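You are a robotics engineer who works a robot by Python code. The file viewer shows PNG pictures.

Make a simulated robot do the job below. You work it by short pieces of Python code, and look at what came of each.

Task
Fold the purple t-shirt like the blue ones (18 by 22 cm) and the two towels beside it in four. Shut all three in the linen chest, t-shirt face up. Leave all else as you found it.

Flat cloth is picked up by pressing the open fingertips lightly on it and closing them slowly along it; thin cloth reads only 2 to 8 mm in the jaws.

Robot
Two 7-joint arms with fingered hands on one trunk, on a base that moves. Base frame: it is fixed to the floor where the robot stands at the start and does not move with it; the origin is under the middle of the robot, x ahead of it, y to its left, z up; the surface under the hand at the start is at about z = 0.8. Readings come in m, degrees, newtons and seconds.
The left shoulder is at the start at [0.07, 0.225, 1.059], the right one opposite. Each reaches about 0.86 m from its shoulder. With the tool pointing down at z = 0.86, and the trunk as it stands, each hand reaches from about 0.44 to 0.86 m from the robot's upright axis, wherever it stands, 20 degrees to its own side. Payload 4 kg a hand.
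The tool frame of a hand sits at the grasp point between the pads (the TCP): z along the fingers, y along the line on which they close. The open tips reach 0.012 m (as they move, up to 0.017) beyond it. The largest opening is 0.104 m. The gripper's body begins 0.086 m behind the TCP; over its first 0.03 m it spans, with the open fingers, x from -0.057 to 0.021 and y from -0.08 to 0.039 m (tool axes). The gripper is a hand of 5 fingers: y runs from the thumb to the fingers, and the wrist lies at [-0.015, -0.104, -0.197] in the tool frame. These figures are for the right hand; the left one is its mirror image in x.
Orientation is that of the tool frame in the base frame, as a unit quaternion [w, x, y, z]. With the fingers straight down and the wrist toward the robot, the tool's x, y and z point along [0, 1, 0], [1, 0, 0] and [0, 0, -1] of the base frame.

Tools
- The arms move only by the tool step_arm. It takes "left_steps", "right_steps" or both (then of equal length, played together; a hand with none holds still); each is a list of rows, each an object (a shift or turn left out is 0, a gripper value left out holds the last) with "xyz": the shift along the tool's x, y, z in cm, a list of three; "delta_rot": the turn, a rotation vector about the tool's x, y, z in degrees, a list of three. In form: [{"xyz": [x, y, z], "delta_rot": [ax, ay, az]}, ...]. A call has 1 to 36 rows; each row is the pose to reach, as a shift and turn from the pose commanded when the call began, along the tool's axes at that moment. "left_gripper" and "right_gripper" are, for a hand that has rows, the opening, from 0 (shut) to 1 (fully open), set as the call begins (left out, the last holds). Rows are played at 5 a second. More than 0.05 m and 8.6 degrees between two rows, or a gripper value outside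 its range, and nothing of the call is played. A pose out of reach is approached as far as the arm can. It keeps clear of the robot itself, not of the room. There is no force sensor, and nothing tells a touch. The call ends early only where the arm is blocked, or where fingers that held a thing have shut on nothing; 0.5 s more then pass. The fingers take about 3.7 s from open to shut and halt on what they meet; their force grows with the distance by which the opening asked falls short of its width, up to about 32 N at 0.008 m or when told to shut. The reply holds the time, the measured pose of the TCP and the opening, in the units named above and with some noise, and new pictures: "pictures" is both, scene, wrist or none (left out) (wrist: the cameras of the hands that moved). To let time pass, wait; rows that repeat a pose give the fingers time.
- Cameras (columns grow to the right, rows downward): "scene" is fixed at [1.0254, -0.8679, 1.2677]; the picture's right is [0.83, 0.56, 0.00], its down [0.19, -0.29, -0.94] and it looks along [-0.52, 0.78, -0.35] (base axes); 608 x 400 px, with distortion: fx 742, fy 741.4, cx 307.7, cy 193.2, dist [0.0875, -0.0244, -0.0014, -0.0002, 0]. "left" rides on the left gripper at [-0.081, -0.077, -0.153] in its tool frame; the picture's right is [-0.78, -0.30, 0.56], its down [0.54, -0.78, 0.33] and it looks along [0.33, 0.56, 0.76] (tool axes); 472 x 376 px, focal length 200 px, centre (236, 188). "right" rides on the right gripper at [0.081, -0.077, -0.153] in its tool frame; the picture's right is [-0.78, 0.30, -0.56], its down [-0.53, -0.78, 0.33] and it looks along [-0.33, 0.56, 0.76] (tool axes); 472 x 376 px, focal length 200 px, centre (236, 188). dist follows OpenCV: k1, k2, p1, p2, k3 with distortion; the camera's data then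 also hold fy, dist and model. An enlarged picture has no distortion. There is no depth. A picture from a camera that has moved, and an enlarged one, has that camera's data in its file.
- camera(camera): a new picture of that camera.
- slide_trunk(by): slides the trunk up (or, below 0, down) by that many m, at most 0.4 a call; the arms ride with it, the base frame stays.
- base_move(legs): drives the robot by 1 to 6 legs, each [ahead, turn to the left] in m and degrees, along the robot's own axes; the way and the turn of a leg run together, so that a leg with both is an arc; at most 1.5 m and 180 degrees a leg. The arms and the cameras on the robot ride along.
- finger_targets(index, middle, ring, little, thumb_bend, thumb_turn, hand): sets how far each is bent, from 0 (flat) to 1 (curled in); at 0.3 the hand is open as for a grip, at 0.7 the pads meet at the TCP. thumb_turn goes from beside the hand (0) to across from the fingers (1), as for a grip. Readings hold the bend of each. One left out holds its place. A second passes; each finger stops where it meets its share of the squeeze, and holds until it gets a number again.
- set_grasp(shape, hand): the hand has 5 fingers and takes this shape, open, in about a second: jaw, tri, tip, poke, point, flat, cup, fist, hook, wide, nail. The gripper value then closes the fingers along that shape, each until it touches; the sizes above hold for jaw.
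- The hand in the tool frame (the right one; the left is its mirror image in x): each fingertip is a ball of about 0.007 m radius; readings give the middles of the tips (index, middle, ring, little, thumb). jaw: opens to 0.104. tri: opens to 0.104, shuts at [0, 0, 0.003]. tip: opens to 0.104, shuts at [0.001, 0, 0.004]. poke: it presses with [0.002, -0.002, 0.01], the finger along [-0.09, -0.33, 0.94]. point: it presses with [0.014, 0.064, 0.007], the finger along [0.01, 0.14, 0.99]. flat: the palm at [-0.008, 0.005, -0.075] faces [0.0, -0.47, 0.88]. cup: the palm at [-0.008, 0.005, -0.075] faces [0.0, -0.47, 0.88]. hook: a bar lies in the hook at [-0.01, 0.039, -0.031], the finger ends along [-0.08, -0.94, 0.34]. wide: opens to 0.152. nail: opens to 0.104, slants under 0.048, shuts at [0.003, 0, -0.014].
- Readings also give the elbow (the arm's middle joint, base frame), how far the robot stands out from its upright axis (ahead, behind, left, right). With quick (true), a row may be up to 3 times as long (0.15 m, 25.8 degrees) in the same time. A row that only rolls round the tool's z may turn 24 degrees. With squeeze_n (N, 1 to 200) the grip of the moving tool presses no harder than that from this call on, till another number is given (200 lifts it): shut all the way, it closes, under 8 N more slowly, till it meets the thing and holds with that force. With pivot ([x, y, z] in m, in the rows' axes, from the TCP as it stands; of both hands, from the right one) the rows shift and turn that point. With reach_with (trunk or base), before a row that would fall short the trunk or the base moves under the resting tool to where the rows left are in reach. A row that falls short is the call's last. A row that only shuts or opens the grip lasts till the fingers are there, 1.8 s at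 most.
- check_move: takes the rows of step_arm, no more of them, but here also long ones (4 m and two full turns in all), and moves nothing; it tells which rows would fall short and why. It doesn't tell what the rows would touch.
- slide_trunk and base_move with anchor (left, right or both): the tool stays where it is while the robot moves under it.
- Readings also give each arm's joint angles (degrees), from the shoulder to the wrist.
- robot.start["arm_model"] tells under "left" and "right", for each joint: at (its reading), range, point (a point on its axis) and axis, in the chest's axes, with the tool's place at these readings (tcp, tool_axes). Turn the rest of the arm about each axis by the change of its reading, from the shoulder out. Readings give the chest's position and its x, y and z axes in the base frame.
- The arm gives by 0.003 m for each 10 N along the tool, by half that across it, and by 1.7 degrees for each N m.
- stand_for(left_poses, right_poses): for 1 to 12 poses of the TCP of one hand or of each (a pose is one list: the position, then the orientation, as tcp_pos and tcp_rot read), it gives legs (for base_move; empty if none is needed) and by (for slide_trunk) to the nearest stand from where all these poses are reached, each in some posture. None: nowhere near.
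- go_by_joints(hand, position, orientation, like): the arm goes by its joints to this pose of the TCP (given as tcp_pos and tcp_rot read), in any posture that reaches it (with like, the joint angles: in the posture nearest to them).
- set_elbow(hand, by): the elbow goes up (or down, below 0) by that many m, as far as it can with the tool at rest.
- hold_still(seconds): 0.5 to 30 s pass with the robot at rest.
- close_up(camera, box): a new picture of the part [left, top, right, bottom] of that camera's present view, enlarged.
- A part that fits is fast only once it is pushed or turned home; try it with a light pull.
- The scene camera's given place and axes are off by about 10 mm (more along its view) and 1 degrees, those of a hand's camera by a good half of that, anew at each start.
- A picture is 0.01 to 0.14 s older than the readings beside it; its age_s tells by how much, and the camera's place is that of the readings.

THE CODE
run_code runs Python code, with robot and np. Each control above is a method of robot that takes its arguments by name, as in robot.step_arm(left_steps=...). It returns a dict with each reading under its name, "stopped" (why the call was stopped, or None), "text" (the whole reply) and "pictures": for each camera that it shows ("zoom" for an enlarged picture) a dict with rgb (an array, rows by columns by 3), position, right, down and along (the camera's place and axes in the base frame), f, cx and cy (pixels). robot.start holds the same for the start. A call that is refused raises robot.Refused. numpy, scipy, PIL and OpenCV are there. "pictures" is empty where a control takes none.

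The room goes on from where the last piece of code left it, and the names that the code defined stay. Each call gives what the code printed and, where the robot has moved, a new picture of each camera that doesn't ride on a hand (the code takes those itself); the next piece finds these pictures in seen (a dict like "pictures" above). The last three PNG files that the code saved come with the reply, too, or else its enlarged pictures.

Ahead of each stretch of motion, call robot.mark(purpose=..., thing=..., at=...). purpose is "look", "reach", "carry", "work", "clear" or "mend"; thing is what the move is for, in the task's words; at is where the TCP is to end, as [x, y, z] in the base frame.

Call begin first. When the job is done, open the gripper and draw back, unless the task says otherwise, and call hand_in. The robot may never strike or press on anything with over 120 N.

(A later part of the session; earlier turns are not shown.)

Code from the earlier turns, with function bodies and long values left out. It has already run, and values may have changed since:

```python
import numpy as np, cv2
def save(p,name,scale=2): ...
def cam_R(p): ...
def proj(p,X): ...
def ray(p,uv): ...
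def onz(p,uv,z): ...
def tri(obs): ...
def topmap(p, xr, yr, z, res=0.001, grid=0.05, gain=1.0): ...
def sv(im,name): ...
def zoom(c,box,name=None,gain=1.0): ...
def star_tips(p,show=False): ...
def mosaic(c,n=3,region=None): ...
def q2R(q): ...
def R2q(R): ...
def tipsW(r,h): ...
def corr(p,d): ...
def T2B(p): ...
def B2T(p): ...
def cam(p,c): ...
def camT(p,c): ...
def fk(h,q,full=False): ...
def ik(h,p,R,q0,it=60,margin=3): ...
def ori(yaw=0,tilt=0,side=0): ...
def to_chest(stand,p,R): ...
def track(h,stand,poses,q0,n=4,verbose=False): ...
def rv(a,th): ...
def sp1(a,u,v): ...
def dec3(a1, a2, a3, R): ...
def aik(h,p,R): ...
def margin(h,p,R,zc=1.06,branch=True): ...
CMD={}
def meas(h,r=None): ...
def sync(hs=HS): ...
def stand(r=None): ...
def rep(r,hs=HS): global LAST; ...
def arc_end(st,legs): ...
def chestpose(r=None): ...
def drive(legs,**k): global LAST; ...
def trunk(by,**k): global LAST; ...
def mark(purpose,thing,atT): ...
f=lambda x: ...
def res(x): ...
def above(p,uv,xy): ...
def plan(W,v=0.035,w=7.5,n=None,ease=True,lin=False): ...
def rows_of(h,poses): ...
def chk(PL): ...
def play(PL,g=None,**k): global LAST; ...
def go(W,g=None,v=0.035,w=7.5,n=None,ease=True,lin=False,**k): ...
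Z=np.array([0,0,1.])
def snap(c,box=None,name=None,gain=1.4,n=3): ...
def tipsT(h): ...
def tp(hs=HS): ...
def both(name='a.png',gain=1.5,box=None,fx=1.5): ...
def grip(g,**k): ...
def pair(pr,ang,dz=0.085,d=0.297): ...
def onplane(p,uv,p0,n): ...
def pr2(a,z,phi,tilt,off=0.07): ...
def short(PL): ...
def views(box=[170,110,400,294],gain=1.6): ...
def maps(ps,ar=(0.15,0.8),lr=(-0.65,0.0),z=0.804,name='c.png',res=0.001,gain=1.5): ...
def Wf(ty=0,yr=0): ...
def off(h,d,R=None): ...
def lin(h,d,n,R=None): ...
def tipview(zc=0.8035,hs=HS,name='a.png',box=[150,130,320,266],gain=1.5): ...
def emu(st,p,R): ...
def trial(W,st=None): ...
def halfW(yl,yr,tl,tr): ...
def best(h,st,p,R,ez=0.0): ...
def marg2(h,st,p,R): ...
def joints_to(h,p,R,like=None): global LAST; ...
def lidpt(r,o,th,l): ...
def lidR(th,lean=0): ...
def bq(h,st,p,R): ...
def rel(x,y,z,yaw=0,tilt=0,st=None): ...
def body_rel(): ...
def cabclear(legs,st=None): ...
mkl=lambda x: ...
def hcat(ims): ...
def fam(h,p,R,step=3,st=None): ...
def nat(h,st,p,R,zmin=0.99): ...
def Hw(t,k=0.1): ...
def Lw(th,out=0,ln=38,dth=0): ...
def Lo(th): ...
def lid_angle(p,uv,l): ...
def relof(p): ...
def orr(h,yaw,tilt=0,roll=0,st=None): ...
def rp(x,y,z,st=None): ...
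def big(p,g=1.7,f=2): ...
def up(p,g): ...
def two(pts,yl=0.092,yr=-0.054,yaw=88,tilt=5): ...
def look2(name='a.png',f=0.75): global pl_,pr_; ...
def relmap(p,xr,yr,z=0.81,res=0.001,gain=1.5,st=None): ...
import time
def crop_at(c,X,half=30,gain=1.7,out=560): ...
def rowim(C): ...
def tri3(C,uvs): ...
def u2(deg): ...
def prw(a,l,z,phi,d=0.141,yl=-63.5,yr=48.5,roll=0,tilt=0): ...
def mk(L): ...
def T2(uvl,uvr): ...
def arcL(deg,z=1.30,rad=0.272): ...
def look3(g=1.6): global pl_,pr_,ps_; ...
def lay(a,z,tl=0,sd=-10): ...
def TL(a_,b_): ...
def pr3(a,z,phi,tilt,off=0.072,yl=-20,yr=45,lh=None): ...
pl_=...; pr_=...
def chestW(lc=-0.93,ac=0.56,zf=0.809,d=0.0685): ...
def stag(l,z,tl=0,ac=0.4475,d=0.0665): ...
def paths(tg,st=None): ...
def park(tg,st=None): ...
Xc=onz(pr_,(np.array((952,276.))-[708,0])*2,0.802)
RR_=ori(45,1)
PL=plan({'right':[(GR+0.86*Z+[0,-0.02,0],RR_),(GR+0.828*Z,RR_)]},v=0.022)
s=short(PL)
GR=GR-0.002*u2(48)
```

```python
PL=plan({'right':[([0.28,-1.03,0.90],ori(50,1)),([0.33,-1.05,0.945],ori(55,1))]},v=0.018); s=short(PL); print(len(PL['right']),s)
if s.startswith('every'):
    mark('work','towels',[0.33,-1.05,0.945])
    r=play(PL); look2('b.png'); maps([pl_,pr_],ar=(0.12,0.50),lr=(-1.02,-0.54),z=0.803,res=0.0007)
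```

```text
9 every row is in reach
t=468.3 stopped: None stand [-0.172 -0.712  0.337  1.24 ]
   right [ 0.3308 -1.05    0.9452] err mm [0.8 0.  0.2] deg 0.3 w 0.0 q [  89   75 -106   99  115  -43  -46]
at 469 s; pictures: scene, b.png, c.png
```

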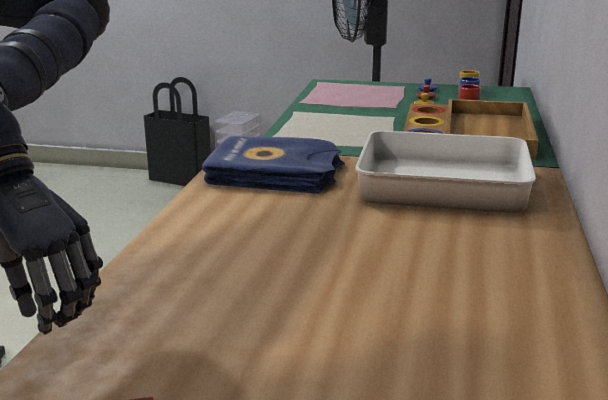

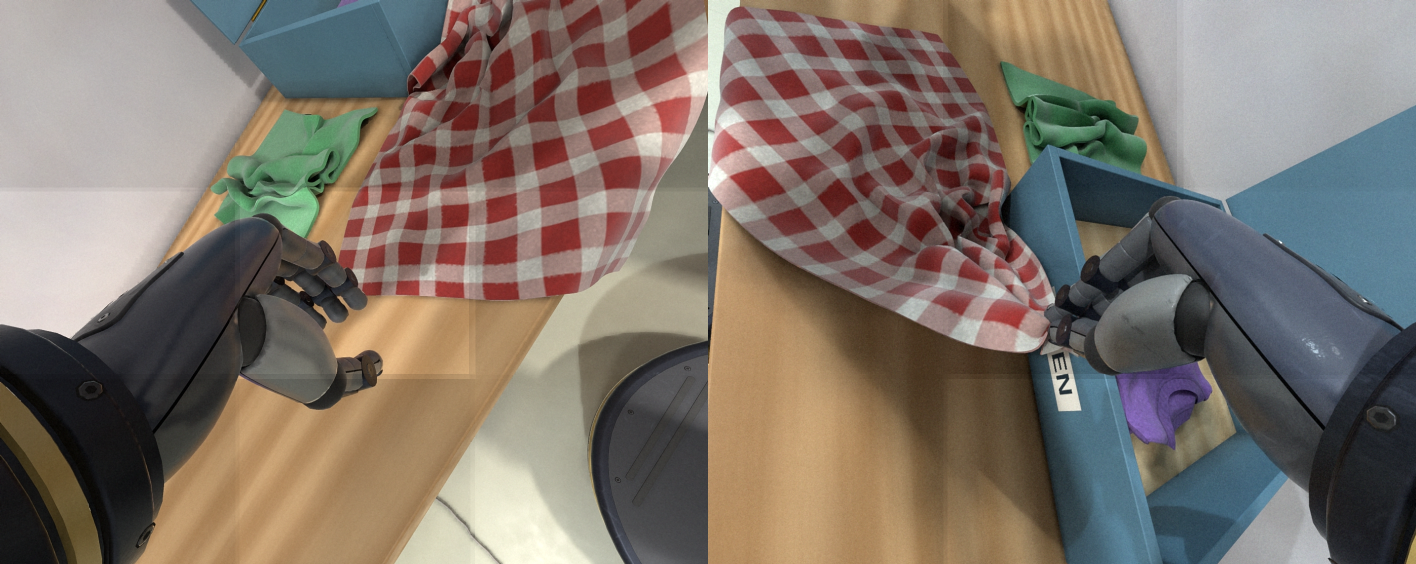

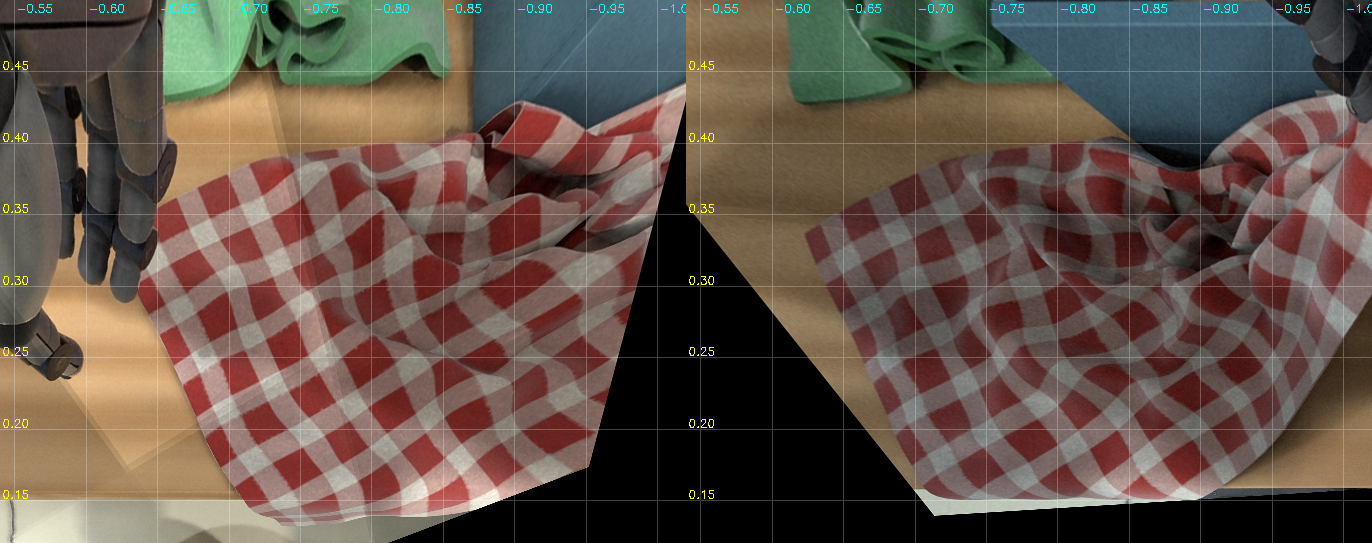

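```python
W={'left':[([0.24,-0.55,0.97],ori(-30,0)),([0.27,-0.48,1.06],ori(-35,0)),([0.28,-0.46,1.12],ori(-40,0))],
   'right':[([0.32,-0.98,1.08],ori(50,1)),([0.32,-0.88,1.23],ori(47,3)),([0.33,-0.82,1.34],ori(45,5))]}
PL=plan(W,v=0.024,w=5); s=short(PL); print(len(PL['right']),s)
if s.startswith('every'):
    mark('work','towels',[0.33,-0.53,1.31])
    r=play(PL); look2('b.png')
```

```text
21 every row is in reach
t=473.5 stopped: None stand [-0.171 -0.712  0.337  1.24 ]
   left [ 0.2807 -0.4603  1.1196] err mm [ 0.7 -0.3 -0.4] deg 0.4 w 0.0293 q [ 96  76 -82 123  94 -64   9]
   right [ 0.3315 -0.8188  1.3408] err mm [1.5 1.2 0.8] deg 0.1 w 0.0 q [130  44 -91  96 113 -71  14]
at 476 s; pictures: scene, b.png
```

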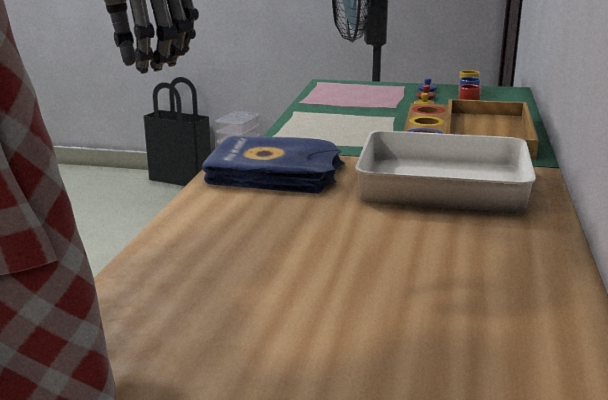

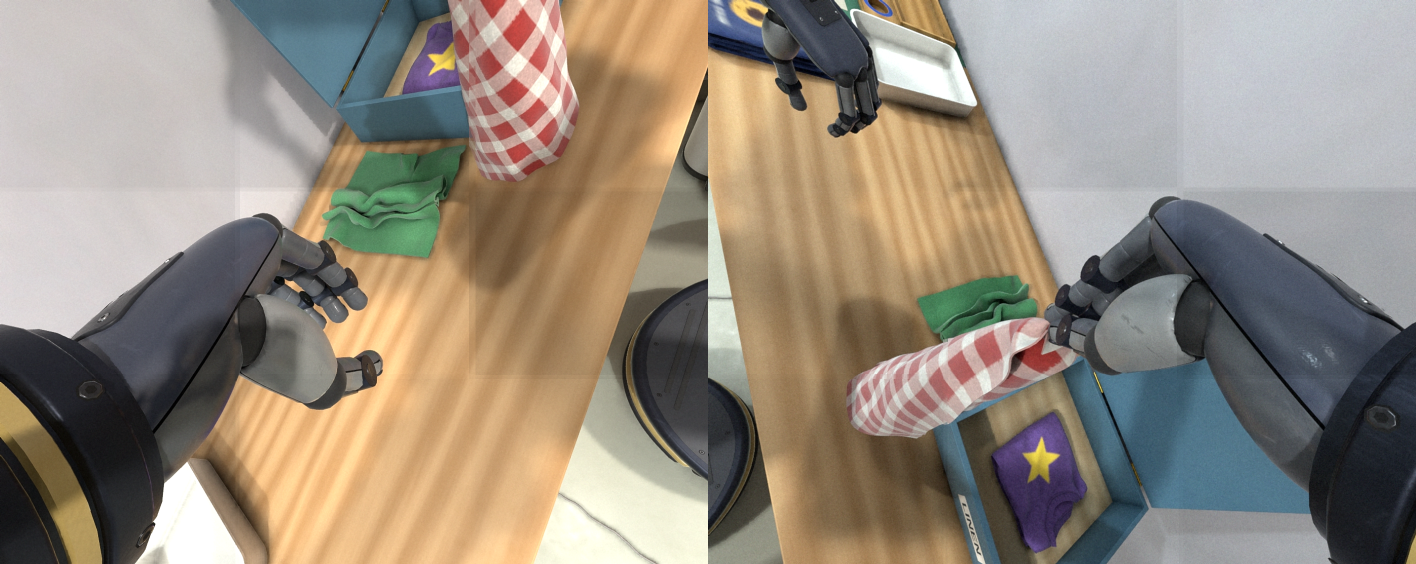

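```python
r=drive([[0.05,33]])
st=stand()
for y in (-45,-30,-15): print(y,marg2('right',st,rp(0.56,-0.08,1.33),orr('right',y,5)),short(plan({'right':[(rp(0.56,-0.08,1.33),orr('right',y,5))]}))[:100])
time.sleep(2); ps_=snap('scene',None,'b.png',1.5); look2('a.png')
```

```text
t=479.9 stopped: None stand [-0.124 -0.698 33.211  1.24 ]
   left [ 0.1194 -0.2421  1.1204] err mm [0. 0. 0.] deg 0.0 w 0.0293 q [ 96  76 -82 123  94 -65   9]
   right [ 0.3561 -0.5155  1.3397] err mm [0. 0. 0.] deg 0.0 w 0.0 q [130  44 -91  96 113 -71  13]
-45 3 every row is in reach
-30 13 every row is in reach
-15 24 every row is in reach
at 486 s; pictures: scene, b.png, a.png
```

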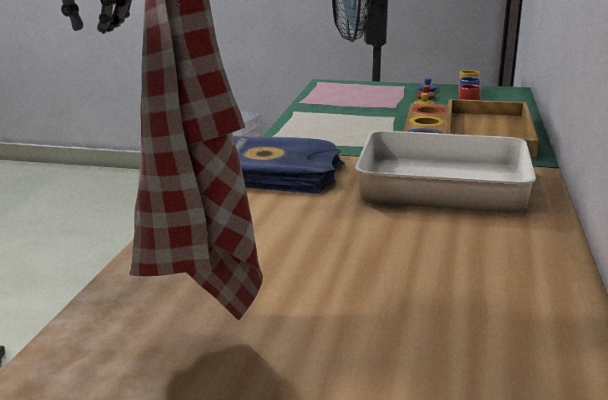

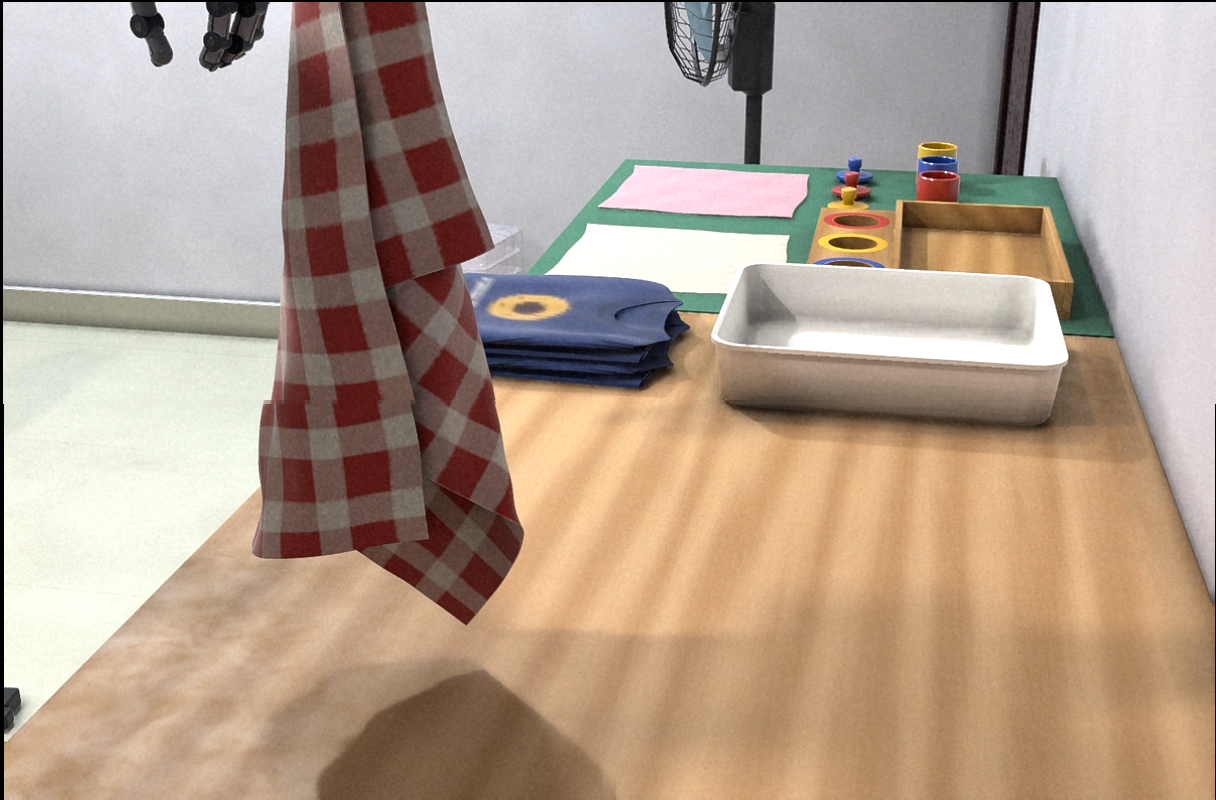

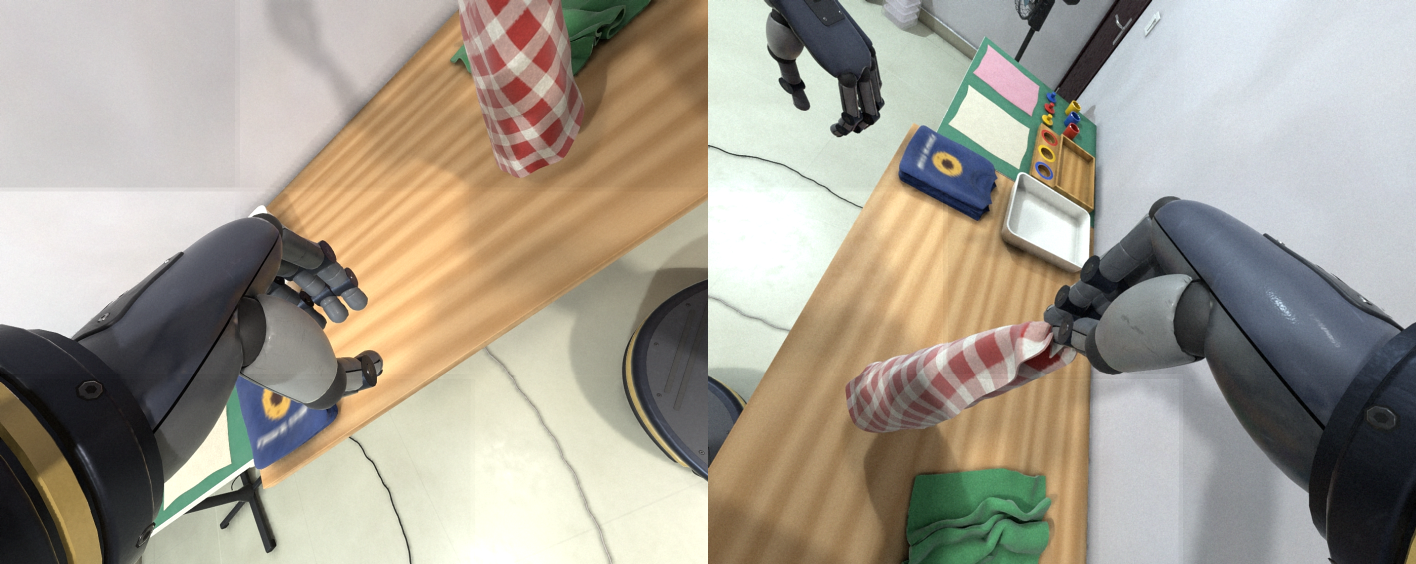

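```python
print([onplane(ps_,uv,[0,l_,0],[0,1,0]).round(3) for uv,l_ in [((493,247),-0.53),((428,540),-0.58),((467,624),-0.52)]])
st=stand()
def oL(yaw,side,tilt=0): return ori(yaw+stand()[2],tilt,side)
for az in (20,40,60):
    P_=rp(0.47+0.07*np.cos(np.radians(az)),-0.08+0.07*np.sin(np.radians(az)),1.01)
    print(az,[marg2('left',st,P_,oL(az-90,sd)) for sd in (-30,-45,-60)])
W={'right':[(rp(0.48,-0.09,1.335),orr('right',85,3)),(rp(0.47,-0.08,1.325),orr('right',118,0)),(rp(0.47,-0.08,1.285),orr('right',120,0))],
   'left':[(rp(0.50,0.22,1.13),oL(-42,-15)),(rp(0.56,0.17,1.13),oL(-45,-30)),(rp(0.58,0.14,1.11),oL(-48,-40))]}
PL=plan(W,v=0.012,w=4); s=short(PL); print(len(PL['right']),s)
if s.startswith('every'):
    mark('reach','towels',rp(0.53,-0.03,1.0))
    r=play(PL,{'left':0.4}); time.sleep(2.5); ps_=snap('scene',None,'b.png',1.5); look2('a.png')
```

```text
[array([ 0.419, -0.53 ,  1.074]), array([ 0.395, -0.58 ,  0.934]), array([ 0.394, -0.52 ,  0.852])]
20 [40, 34, 26]
40 [52, 50, 45]
60 [38, 43, 48]
24 every row is in reach
t=490.9 stopped: None stand [-0.125 -0.697 33.206  1.24 ]
   right [ 0.3122 -0.5071  1.2846] err mm [-0.5  0.6 -0.4] deg 0.2 w 0.0 q [110  29 -77  76 137 -98 -58]
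   left [ 0.2837 -0.2629  1.1095] err mm [-0.5  0.5 -0.5] deg 0.2 w 0.0418 q [ 84  42 -77  70 129 -72 -12]
at 492 s; pictures: scene, b.png, a.png
```

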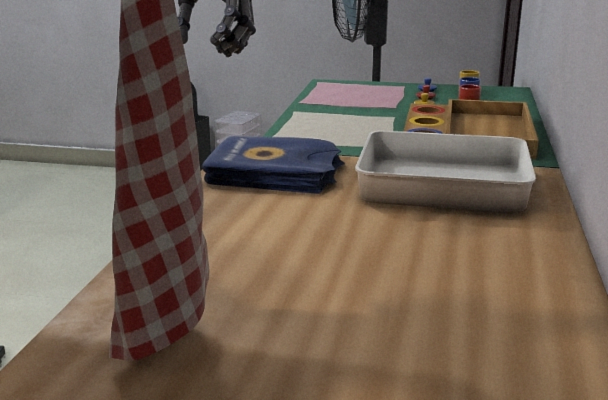

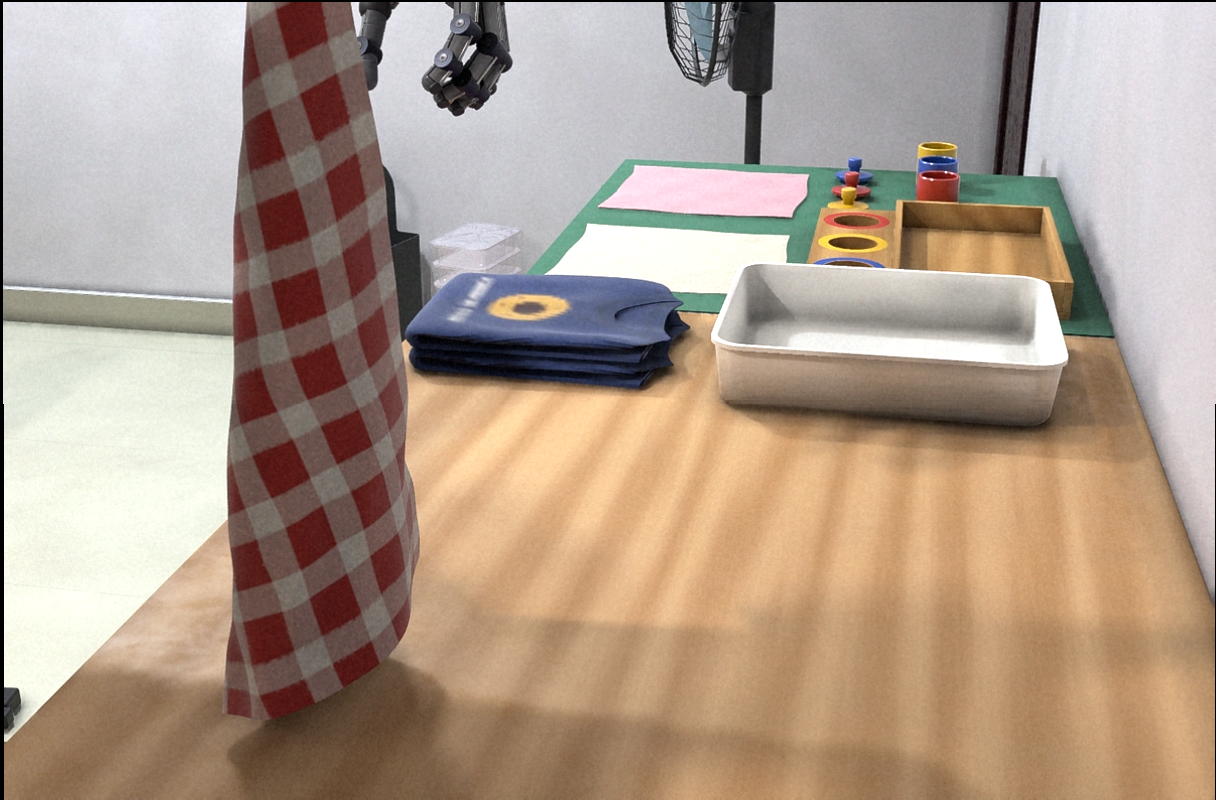

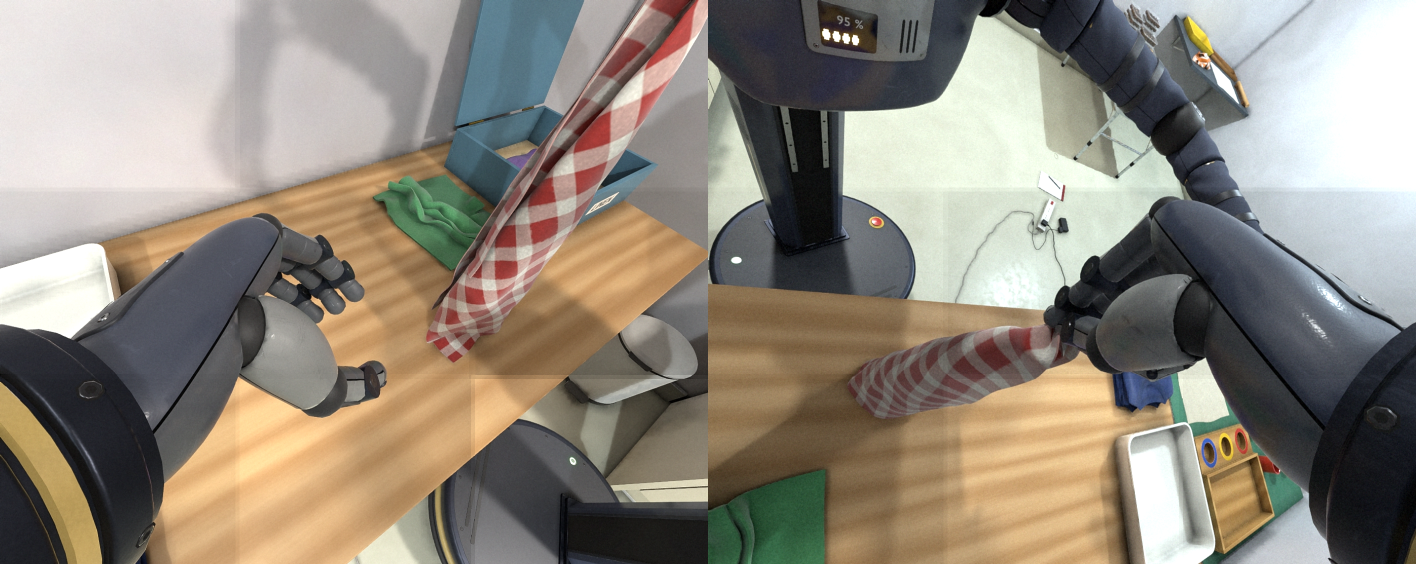

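```python
zl_=snap('left',[250,90,440,250]); zl2=snap('left',[310,0,472,140]); zr_=snap('right',[190,190,290,270])
def Zm(p,g=2.0,f=2): return cv2.resize(np.clip(p['rgb']*g,0,255).astype(np.uint8),None,fx=f,fy=f,interpolation=cv2.INTER_CUBIC)
sv(np.hstack([Zm(zl_,1.7),Zm(zl2,1.7)]),'a.png'); sv(Zm(zr_,2.6),'b.png'); print(zl_['position'],zr_['position'])
```

```text
[ 0.21703796 -0.2038049   1.27928472] [ 0.35158894 -0.61034165  1.42903496]
at 492 s; pictures: a.png, b.png
```

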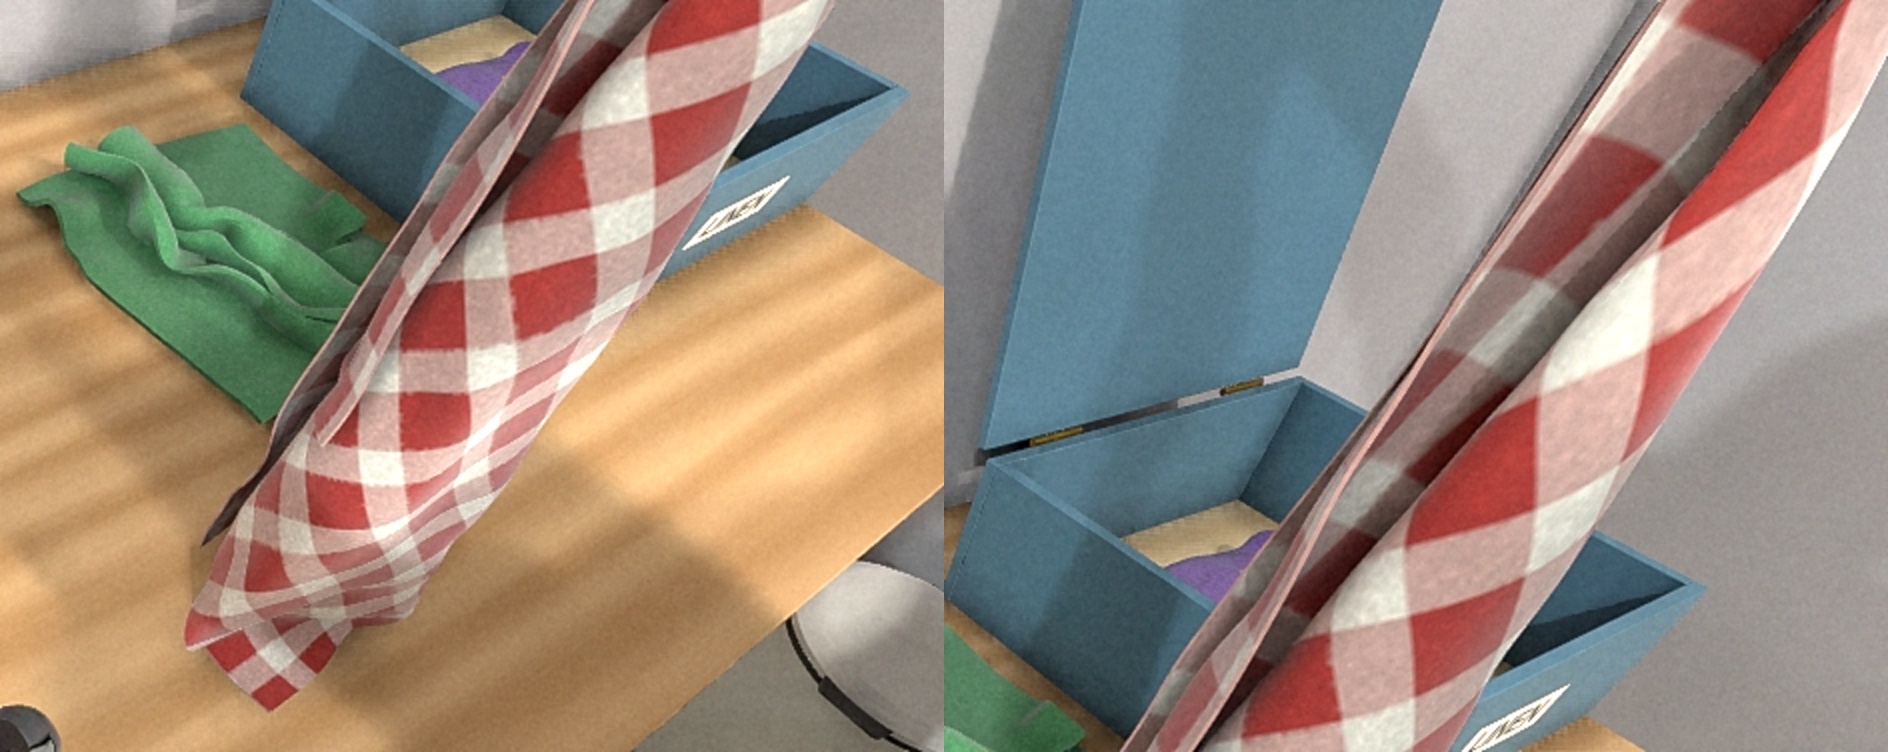

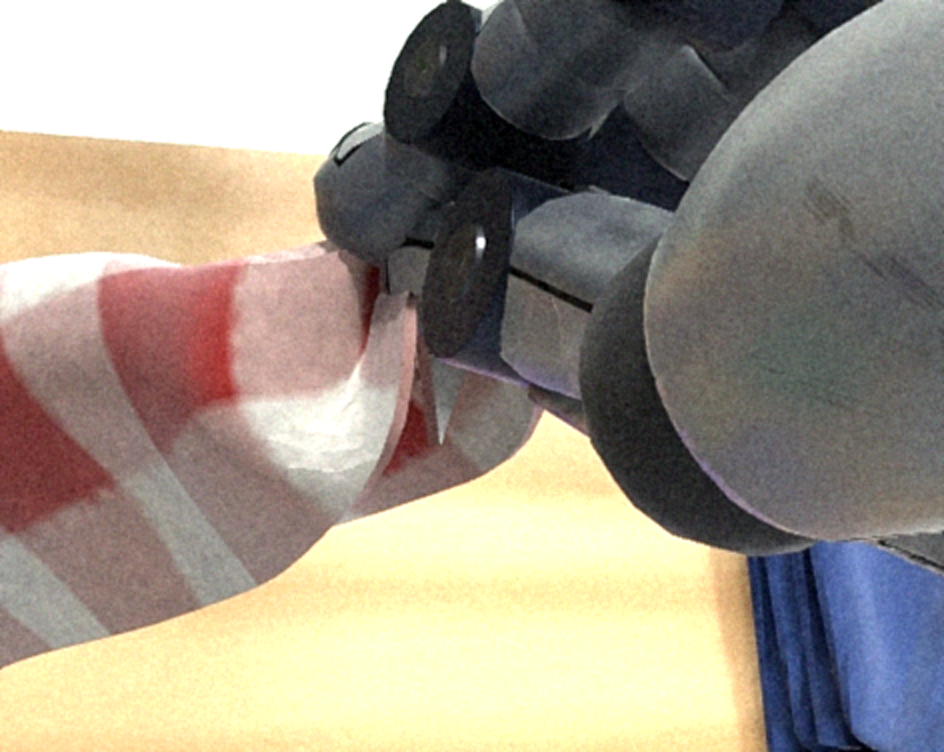

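```python
def onsphere(p,uv,c,rad):
    v=ray(p,uv); o=p['position']-c; b=o@v; D=b*b-(o@o-rad*rad)
    return [p['position']+v*(-b+s*np.sqrt(max(D,0))) for s in (-1,1)]
obs1=(zl_,np.array((322,445.))/2); obs1b=(zl_,np.array((205,545.))/2)
print([x.round(3) for x in onsphere(*obs1,meas('right')[0],0.275)],[x.round(3) for x in onsphere(*obs1b,meas('right')[0],0.415)])
X0=onsphere(*obs1,meas('right')[0],0.275)[1]
RP=ori(8,0,-55); pre=X0-0.065*RP[:,2]+[0,0,0.01]
PL=plan({'left':[(pre,RP)]},v=0.025,w=6); s=short(PL); print(pre.round(3),len(PL['left']),s)
```

```text
[array([ 0.235, -0.249,  1.23 ]), array([ 0.314, -0.445,  1.017])] [array([ 0.18 , -0.129,  1.392]), array([ 0.35 , -0.473,  0.873])]
[ 0.307 -0.392  1.064] 8 every row is in reach
at 492 s; pictures: scene
```

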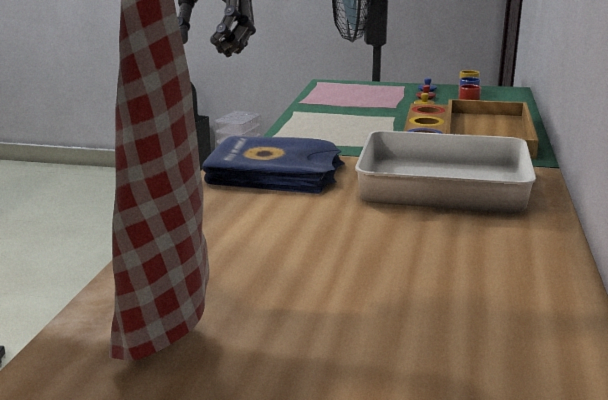

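```python
RP=ori(20,0,-55); pre=X0-0.06*RP[:,2]+[0,0,0.012]
PL=plan({'left':[(pre,RP)]},v=0.025,w=6); s=short(PL); print(pre.round(3),len(PL['left']),s)
if s.startswith('every'):
    r=play(PL); zl_=snap('left',[190,140,370,284]); sv(Zm(zl_,1.7),'a.png')
    print(np.array(proj(zl_,X0))*2)
```

```text
[ 0.298 -0.399  1.063] 8 every row is in reach
t=494.0 stopped: None stand [-0.124 -0.697 33.206  1.239]
   left [ 0.2972 -0.3979  1.0625] err mm [-0.4  0.8 -0.7] deg 0.1 w 0.0418 q [  90   50 -104  112   79  -15   74]
[380.19237266 500.09703868]
at 494 s; pictures: scene, a.png
```

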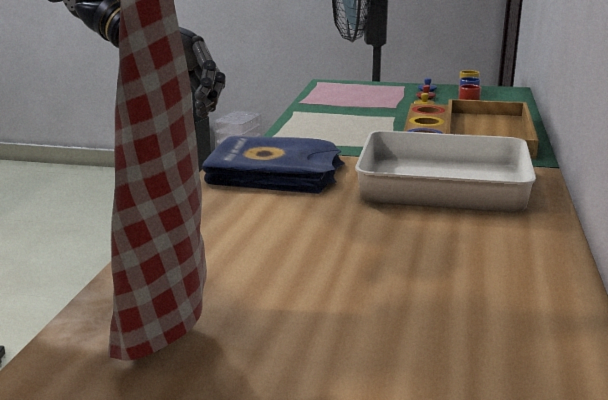

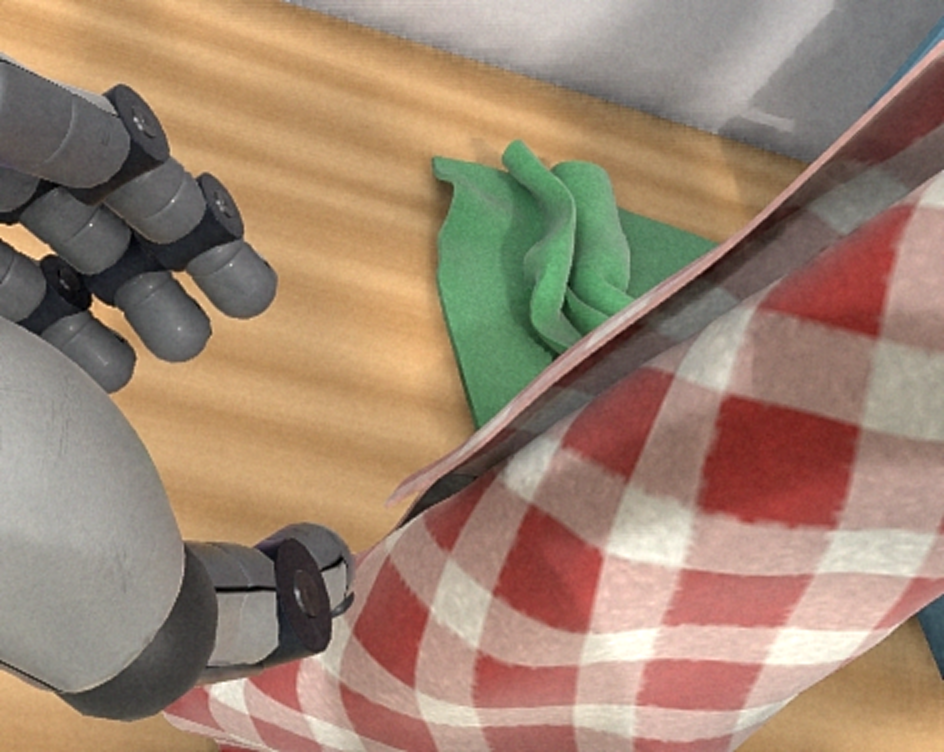

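```python
X1,e=tri([obs1,(zl_,np.array((388,503.))/2)]); pL,RLm=meas('left'); print(X1.round(4),e,(RLm.T@(X1-pL)).round(4), np.linalg.norm(X1-meas('right')[0]))
Xc=(X1+X0)/2 if np.linalg.norm(X1-X0)<0.015 else X1
P1=Xc+0.017*u2(-70)+0.019*Z+0.005*u2(20); print(P1.round(4),(RLm.T@(P1-pL)).round(4))
r=go({'left':[(P1-0.02*RP[:,2],RP),(P1,RP)]},{'left':0.27},v=0.012)
zl_=snap('left',[190,140,370,284]); sv(Zm(zl_,1.7),'a.png')
```

```text
[ 0.316  -0.4485  1.013 ] [0.00027006353362401804, 0.0002700635336241434] [0.0096 0.0002 0.0726] 0.27823167146299976
[ 0.3257 -0.461   1.0339] [-0.0161  0.005   0.073 ]
t=496.0 stopped: None stand [-0.124 -0.697 33.206  1.241]
   left [ 0.3253 -0.4607  1.0338] err mm [-0.4  0.3 -0.1] deg 0.1 w 0.0277 q [ 76  41 -92 111  51 -23  96]
at 496 s; pictures: scene, a.png
```

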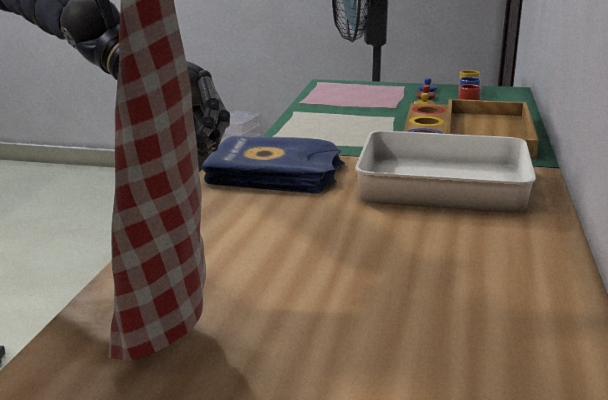

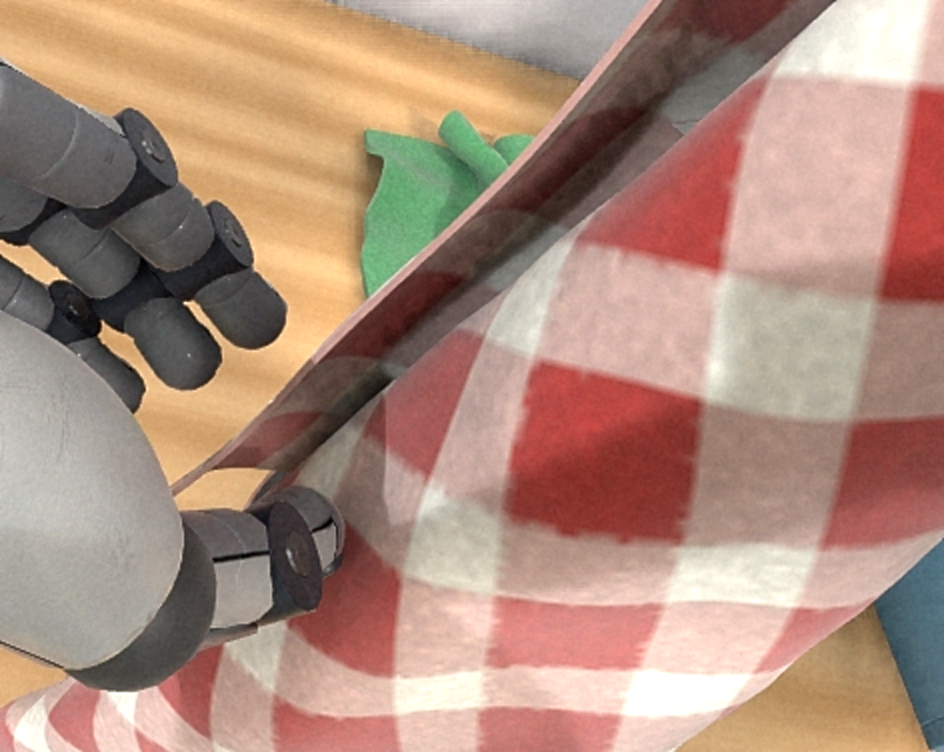

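```python
P1=P1+0.005*RP[:,2]
r=go({'left':[(P1,RP)]},n=1)
r=grip({'left':0}); tp(('left',))
mark('work','towels',rp(0.5,0.14,1.27))
pR=CMD['right'][0]; print(np.linalg.norm(P1-pR))
def arcL2(deg,az,rad=0.245): return pR+rad*(np.cos(np.radians(deg))*u2(az)-np.sin(np.radians(deg))*Z)
W={'left':[(arcL2(65,90),ori(22,0,-50)),(arcL2(48,105),ori(24,0,-42))],'right':[(pR,orr('right',115,0)),(pR+0.005*Z,orr('right',105,0))]}
PL=plan(W,v=0.018,w=5); s=short(PL); print(len(PL['left']),s)
if s.startswith('every'):
    r=play(PL); ps_=snap('scene',None,'b.png',1.5); look2('a.png')
```

```text
t=496.5 stopped: None stand [-0.124 -0.698 33.206  1.241]
   left [ 0.3263 -0.4645  1.0304] err mm [-0.8  0.3 -0.6] deg 0.1 w 0.0277 q [ 75  40 -92 111  50 -23  96]
t=498.6 stopped: None stand [-0.125 -0.697 33.203  1.241]
   left [ 0.3263 -0.4644  1.0306] err mm [-0.8  0.5 -0.4] deg 0.1 w 0.0 q [ 75  40 -92 111  50 -23  96]
     left tips z [1.0336 1.0198 1.0072 1.0033 1.0275] y [ 0.0041  0.0001 -0.0005  0.0019 -0.006 ] [0.69, 0.72, 0.72, 0.72, 0.7, 1.0]
0.2579726576042444
10 every row is in reach
t=501.1 stopped: None stand [-0.125 -0.698 33.203  1.24 ]
   left [ 0.2696 -0.3489  1.1029] err mm [-0.7  0.5 -0. ] deg 0.0 w 0.0 q [ 100   56 -102  117   80  -32   73]
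   right [ 0.3122 -0.5072  1.2896] err mm [-0.5  0.5 -0.4] deg 0.4 w 0.0 q [112  34 -78  82 134 -90 -44]
at 503 s; pictures: scene, b.png, a.png
```

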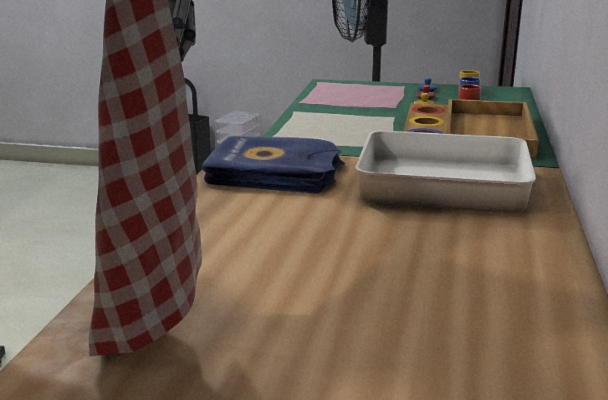

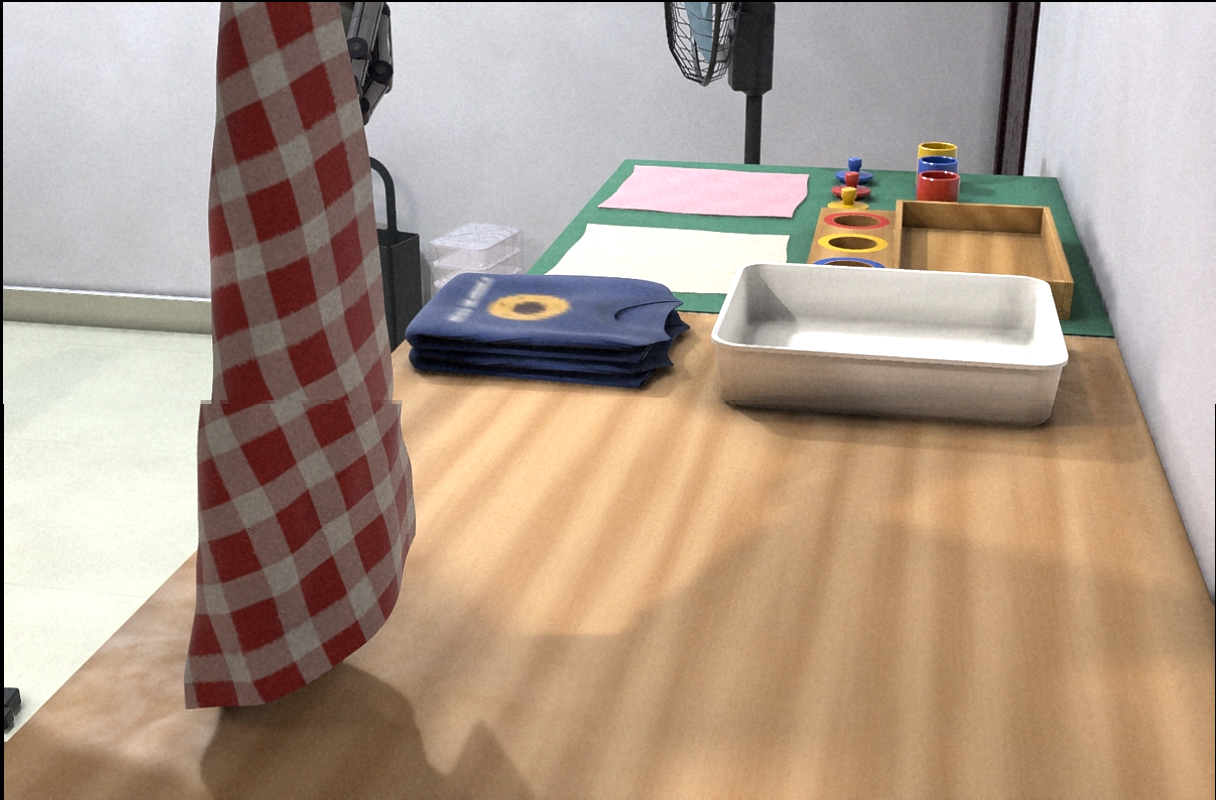

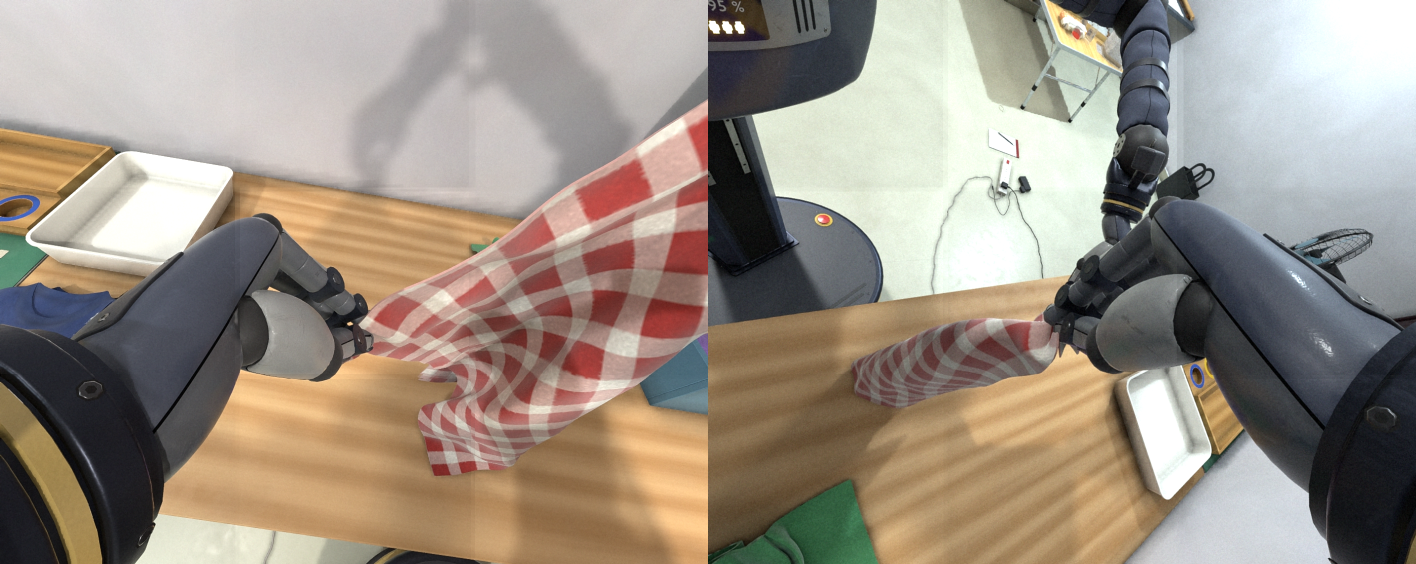

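```python
W={'left':[(arcL2(28,115,0.247),ori(25,0,-32)),(rp(0.50,0.163,1.265),oL(-10,-20)),(rp(0.52,0.165,1.285),oL(-12,-15))],
   'right':[(pR+0.008*Z,orr('right',92,0)),(rp(0.49,-0.083,1.29),orr('right',78,0)),(rp(0.52,-0.085,1.285),orr('right',68,0))]}
PL=plan(W,v=0.016,w=4); s=short(PL); print(len(PL['left']),s,max(np.linalg.norm(a[0]-b[0]) for a,b in zip(PL['left'],PL['right'])))
if s.startswith('every'):
    r=play(PL); time.sleep(2.5); ps_=snap('scene',None,'b.png',1.5); look2('a.png')
```

```text
17 every row is in reach 0.25171555969515114
t=507.3 stopped: None stand [-0.125 -0.697 33.206  1.24 ]
   left [ 0.2208 -0.2759  1.2852] err mm [ 0.6 -1.1  0.2] deg 0.4 w 0.0 q [124  53 -92 103 102 -73  47]
   right [ 0.3551 -0.4815  1.2855] err mm [-2.   2.4  0.5] deg 0.5 w 0.0 q [118  38 -88  87 121 -74 -14]
at 509 s; pictures: scene, b.png, a.png
```

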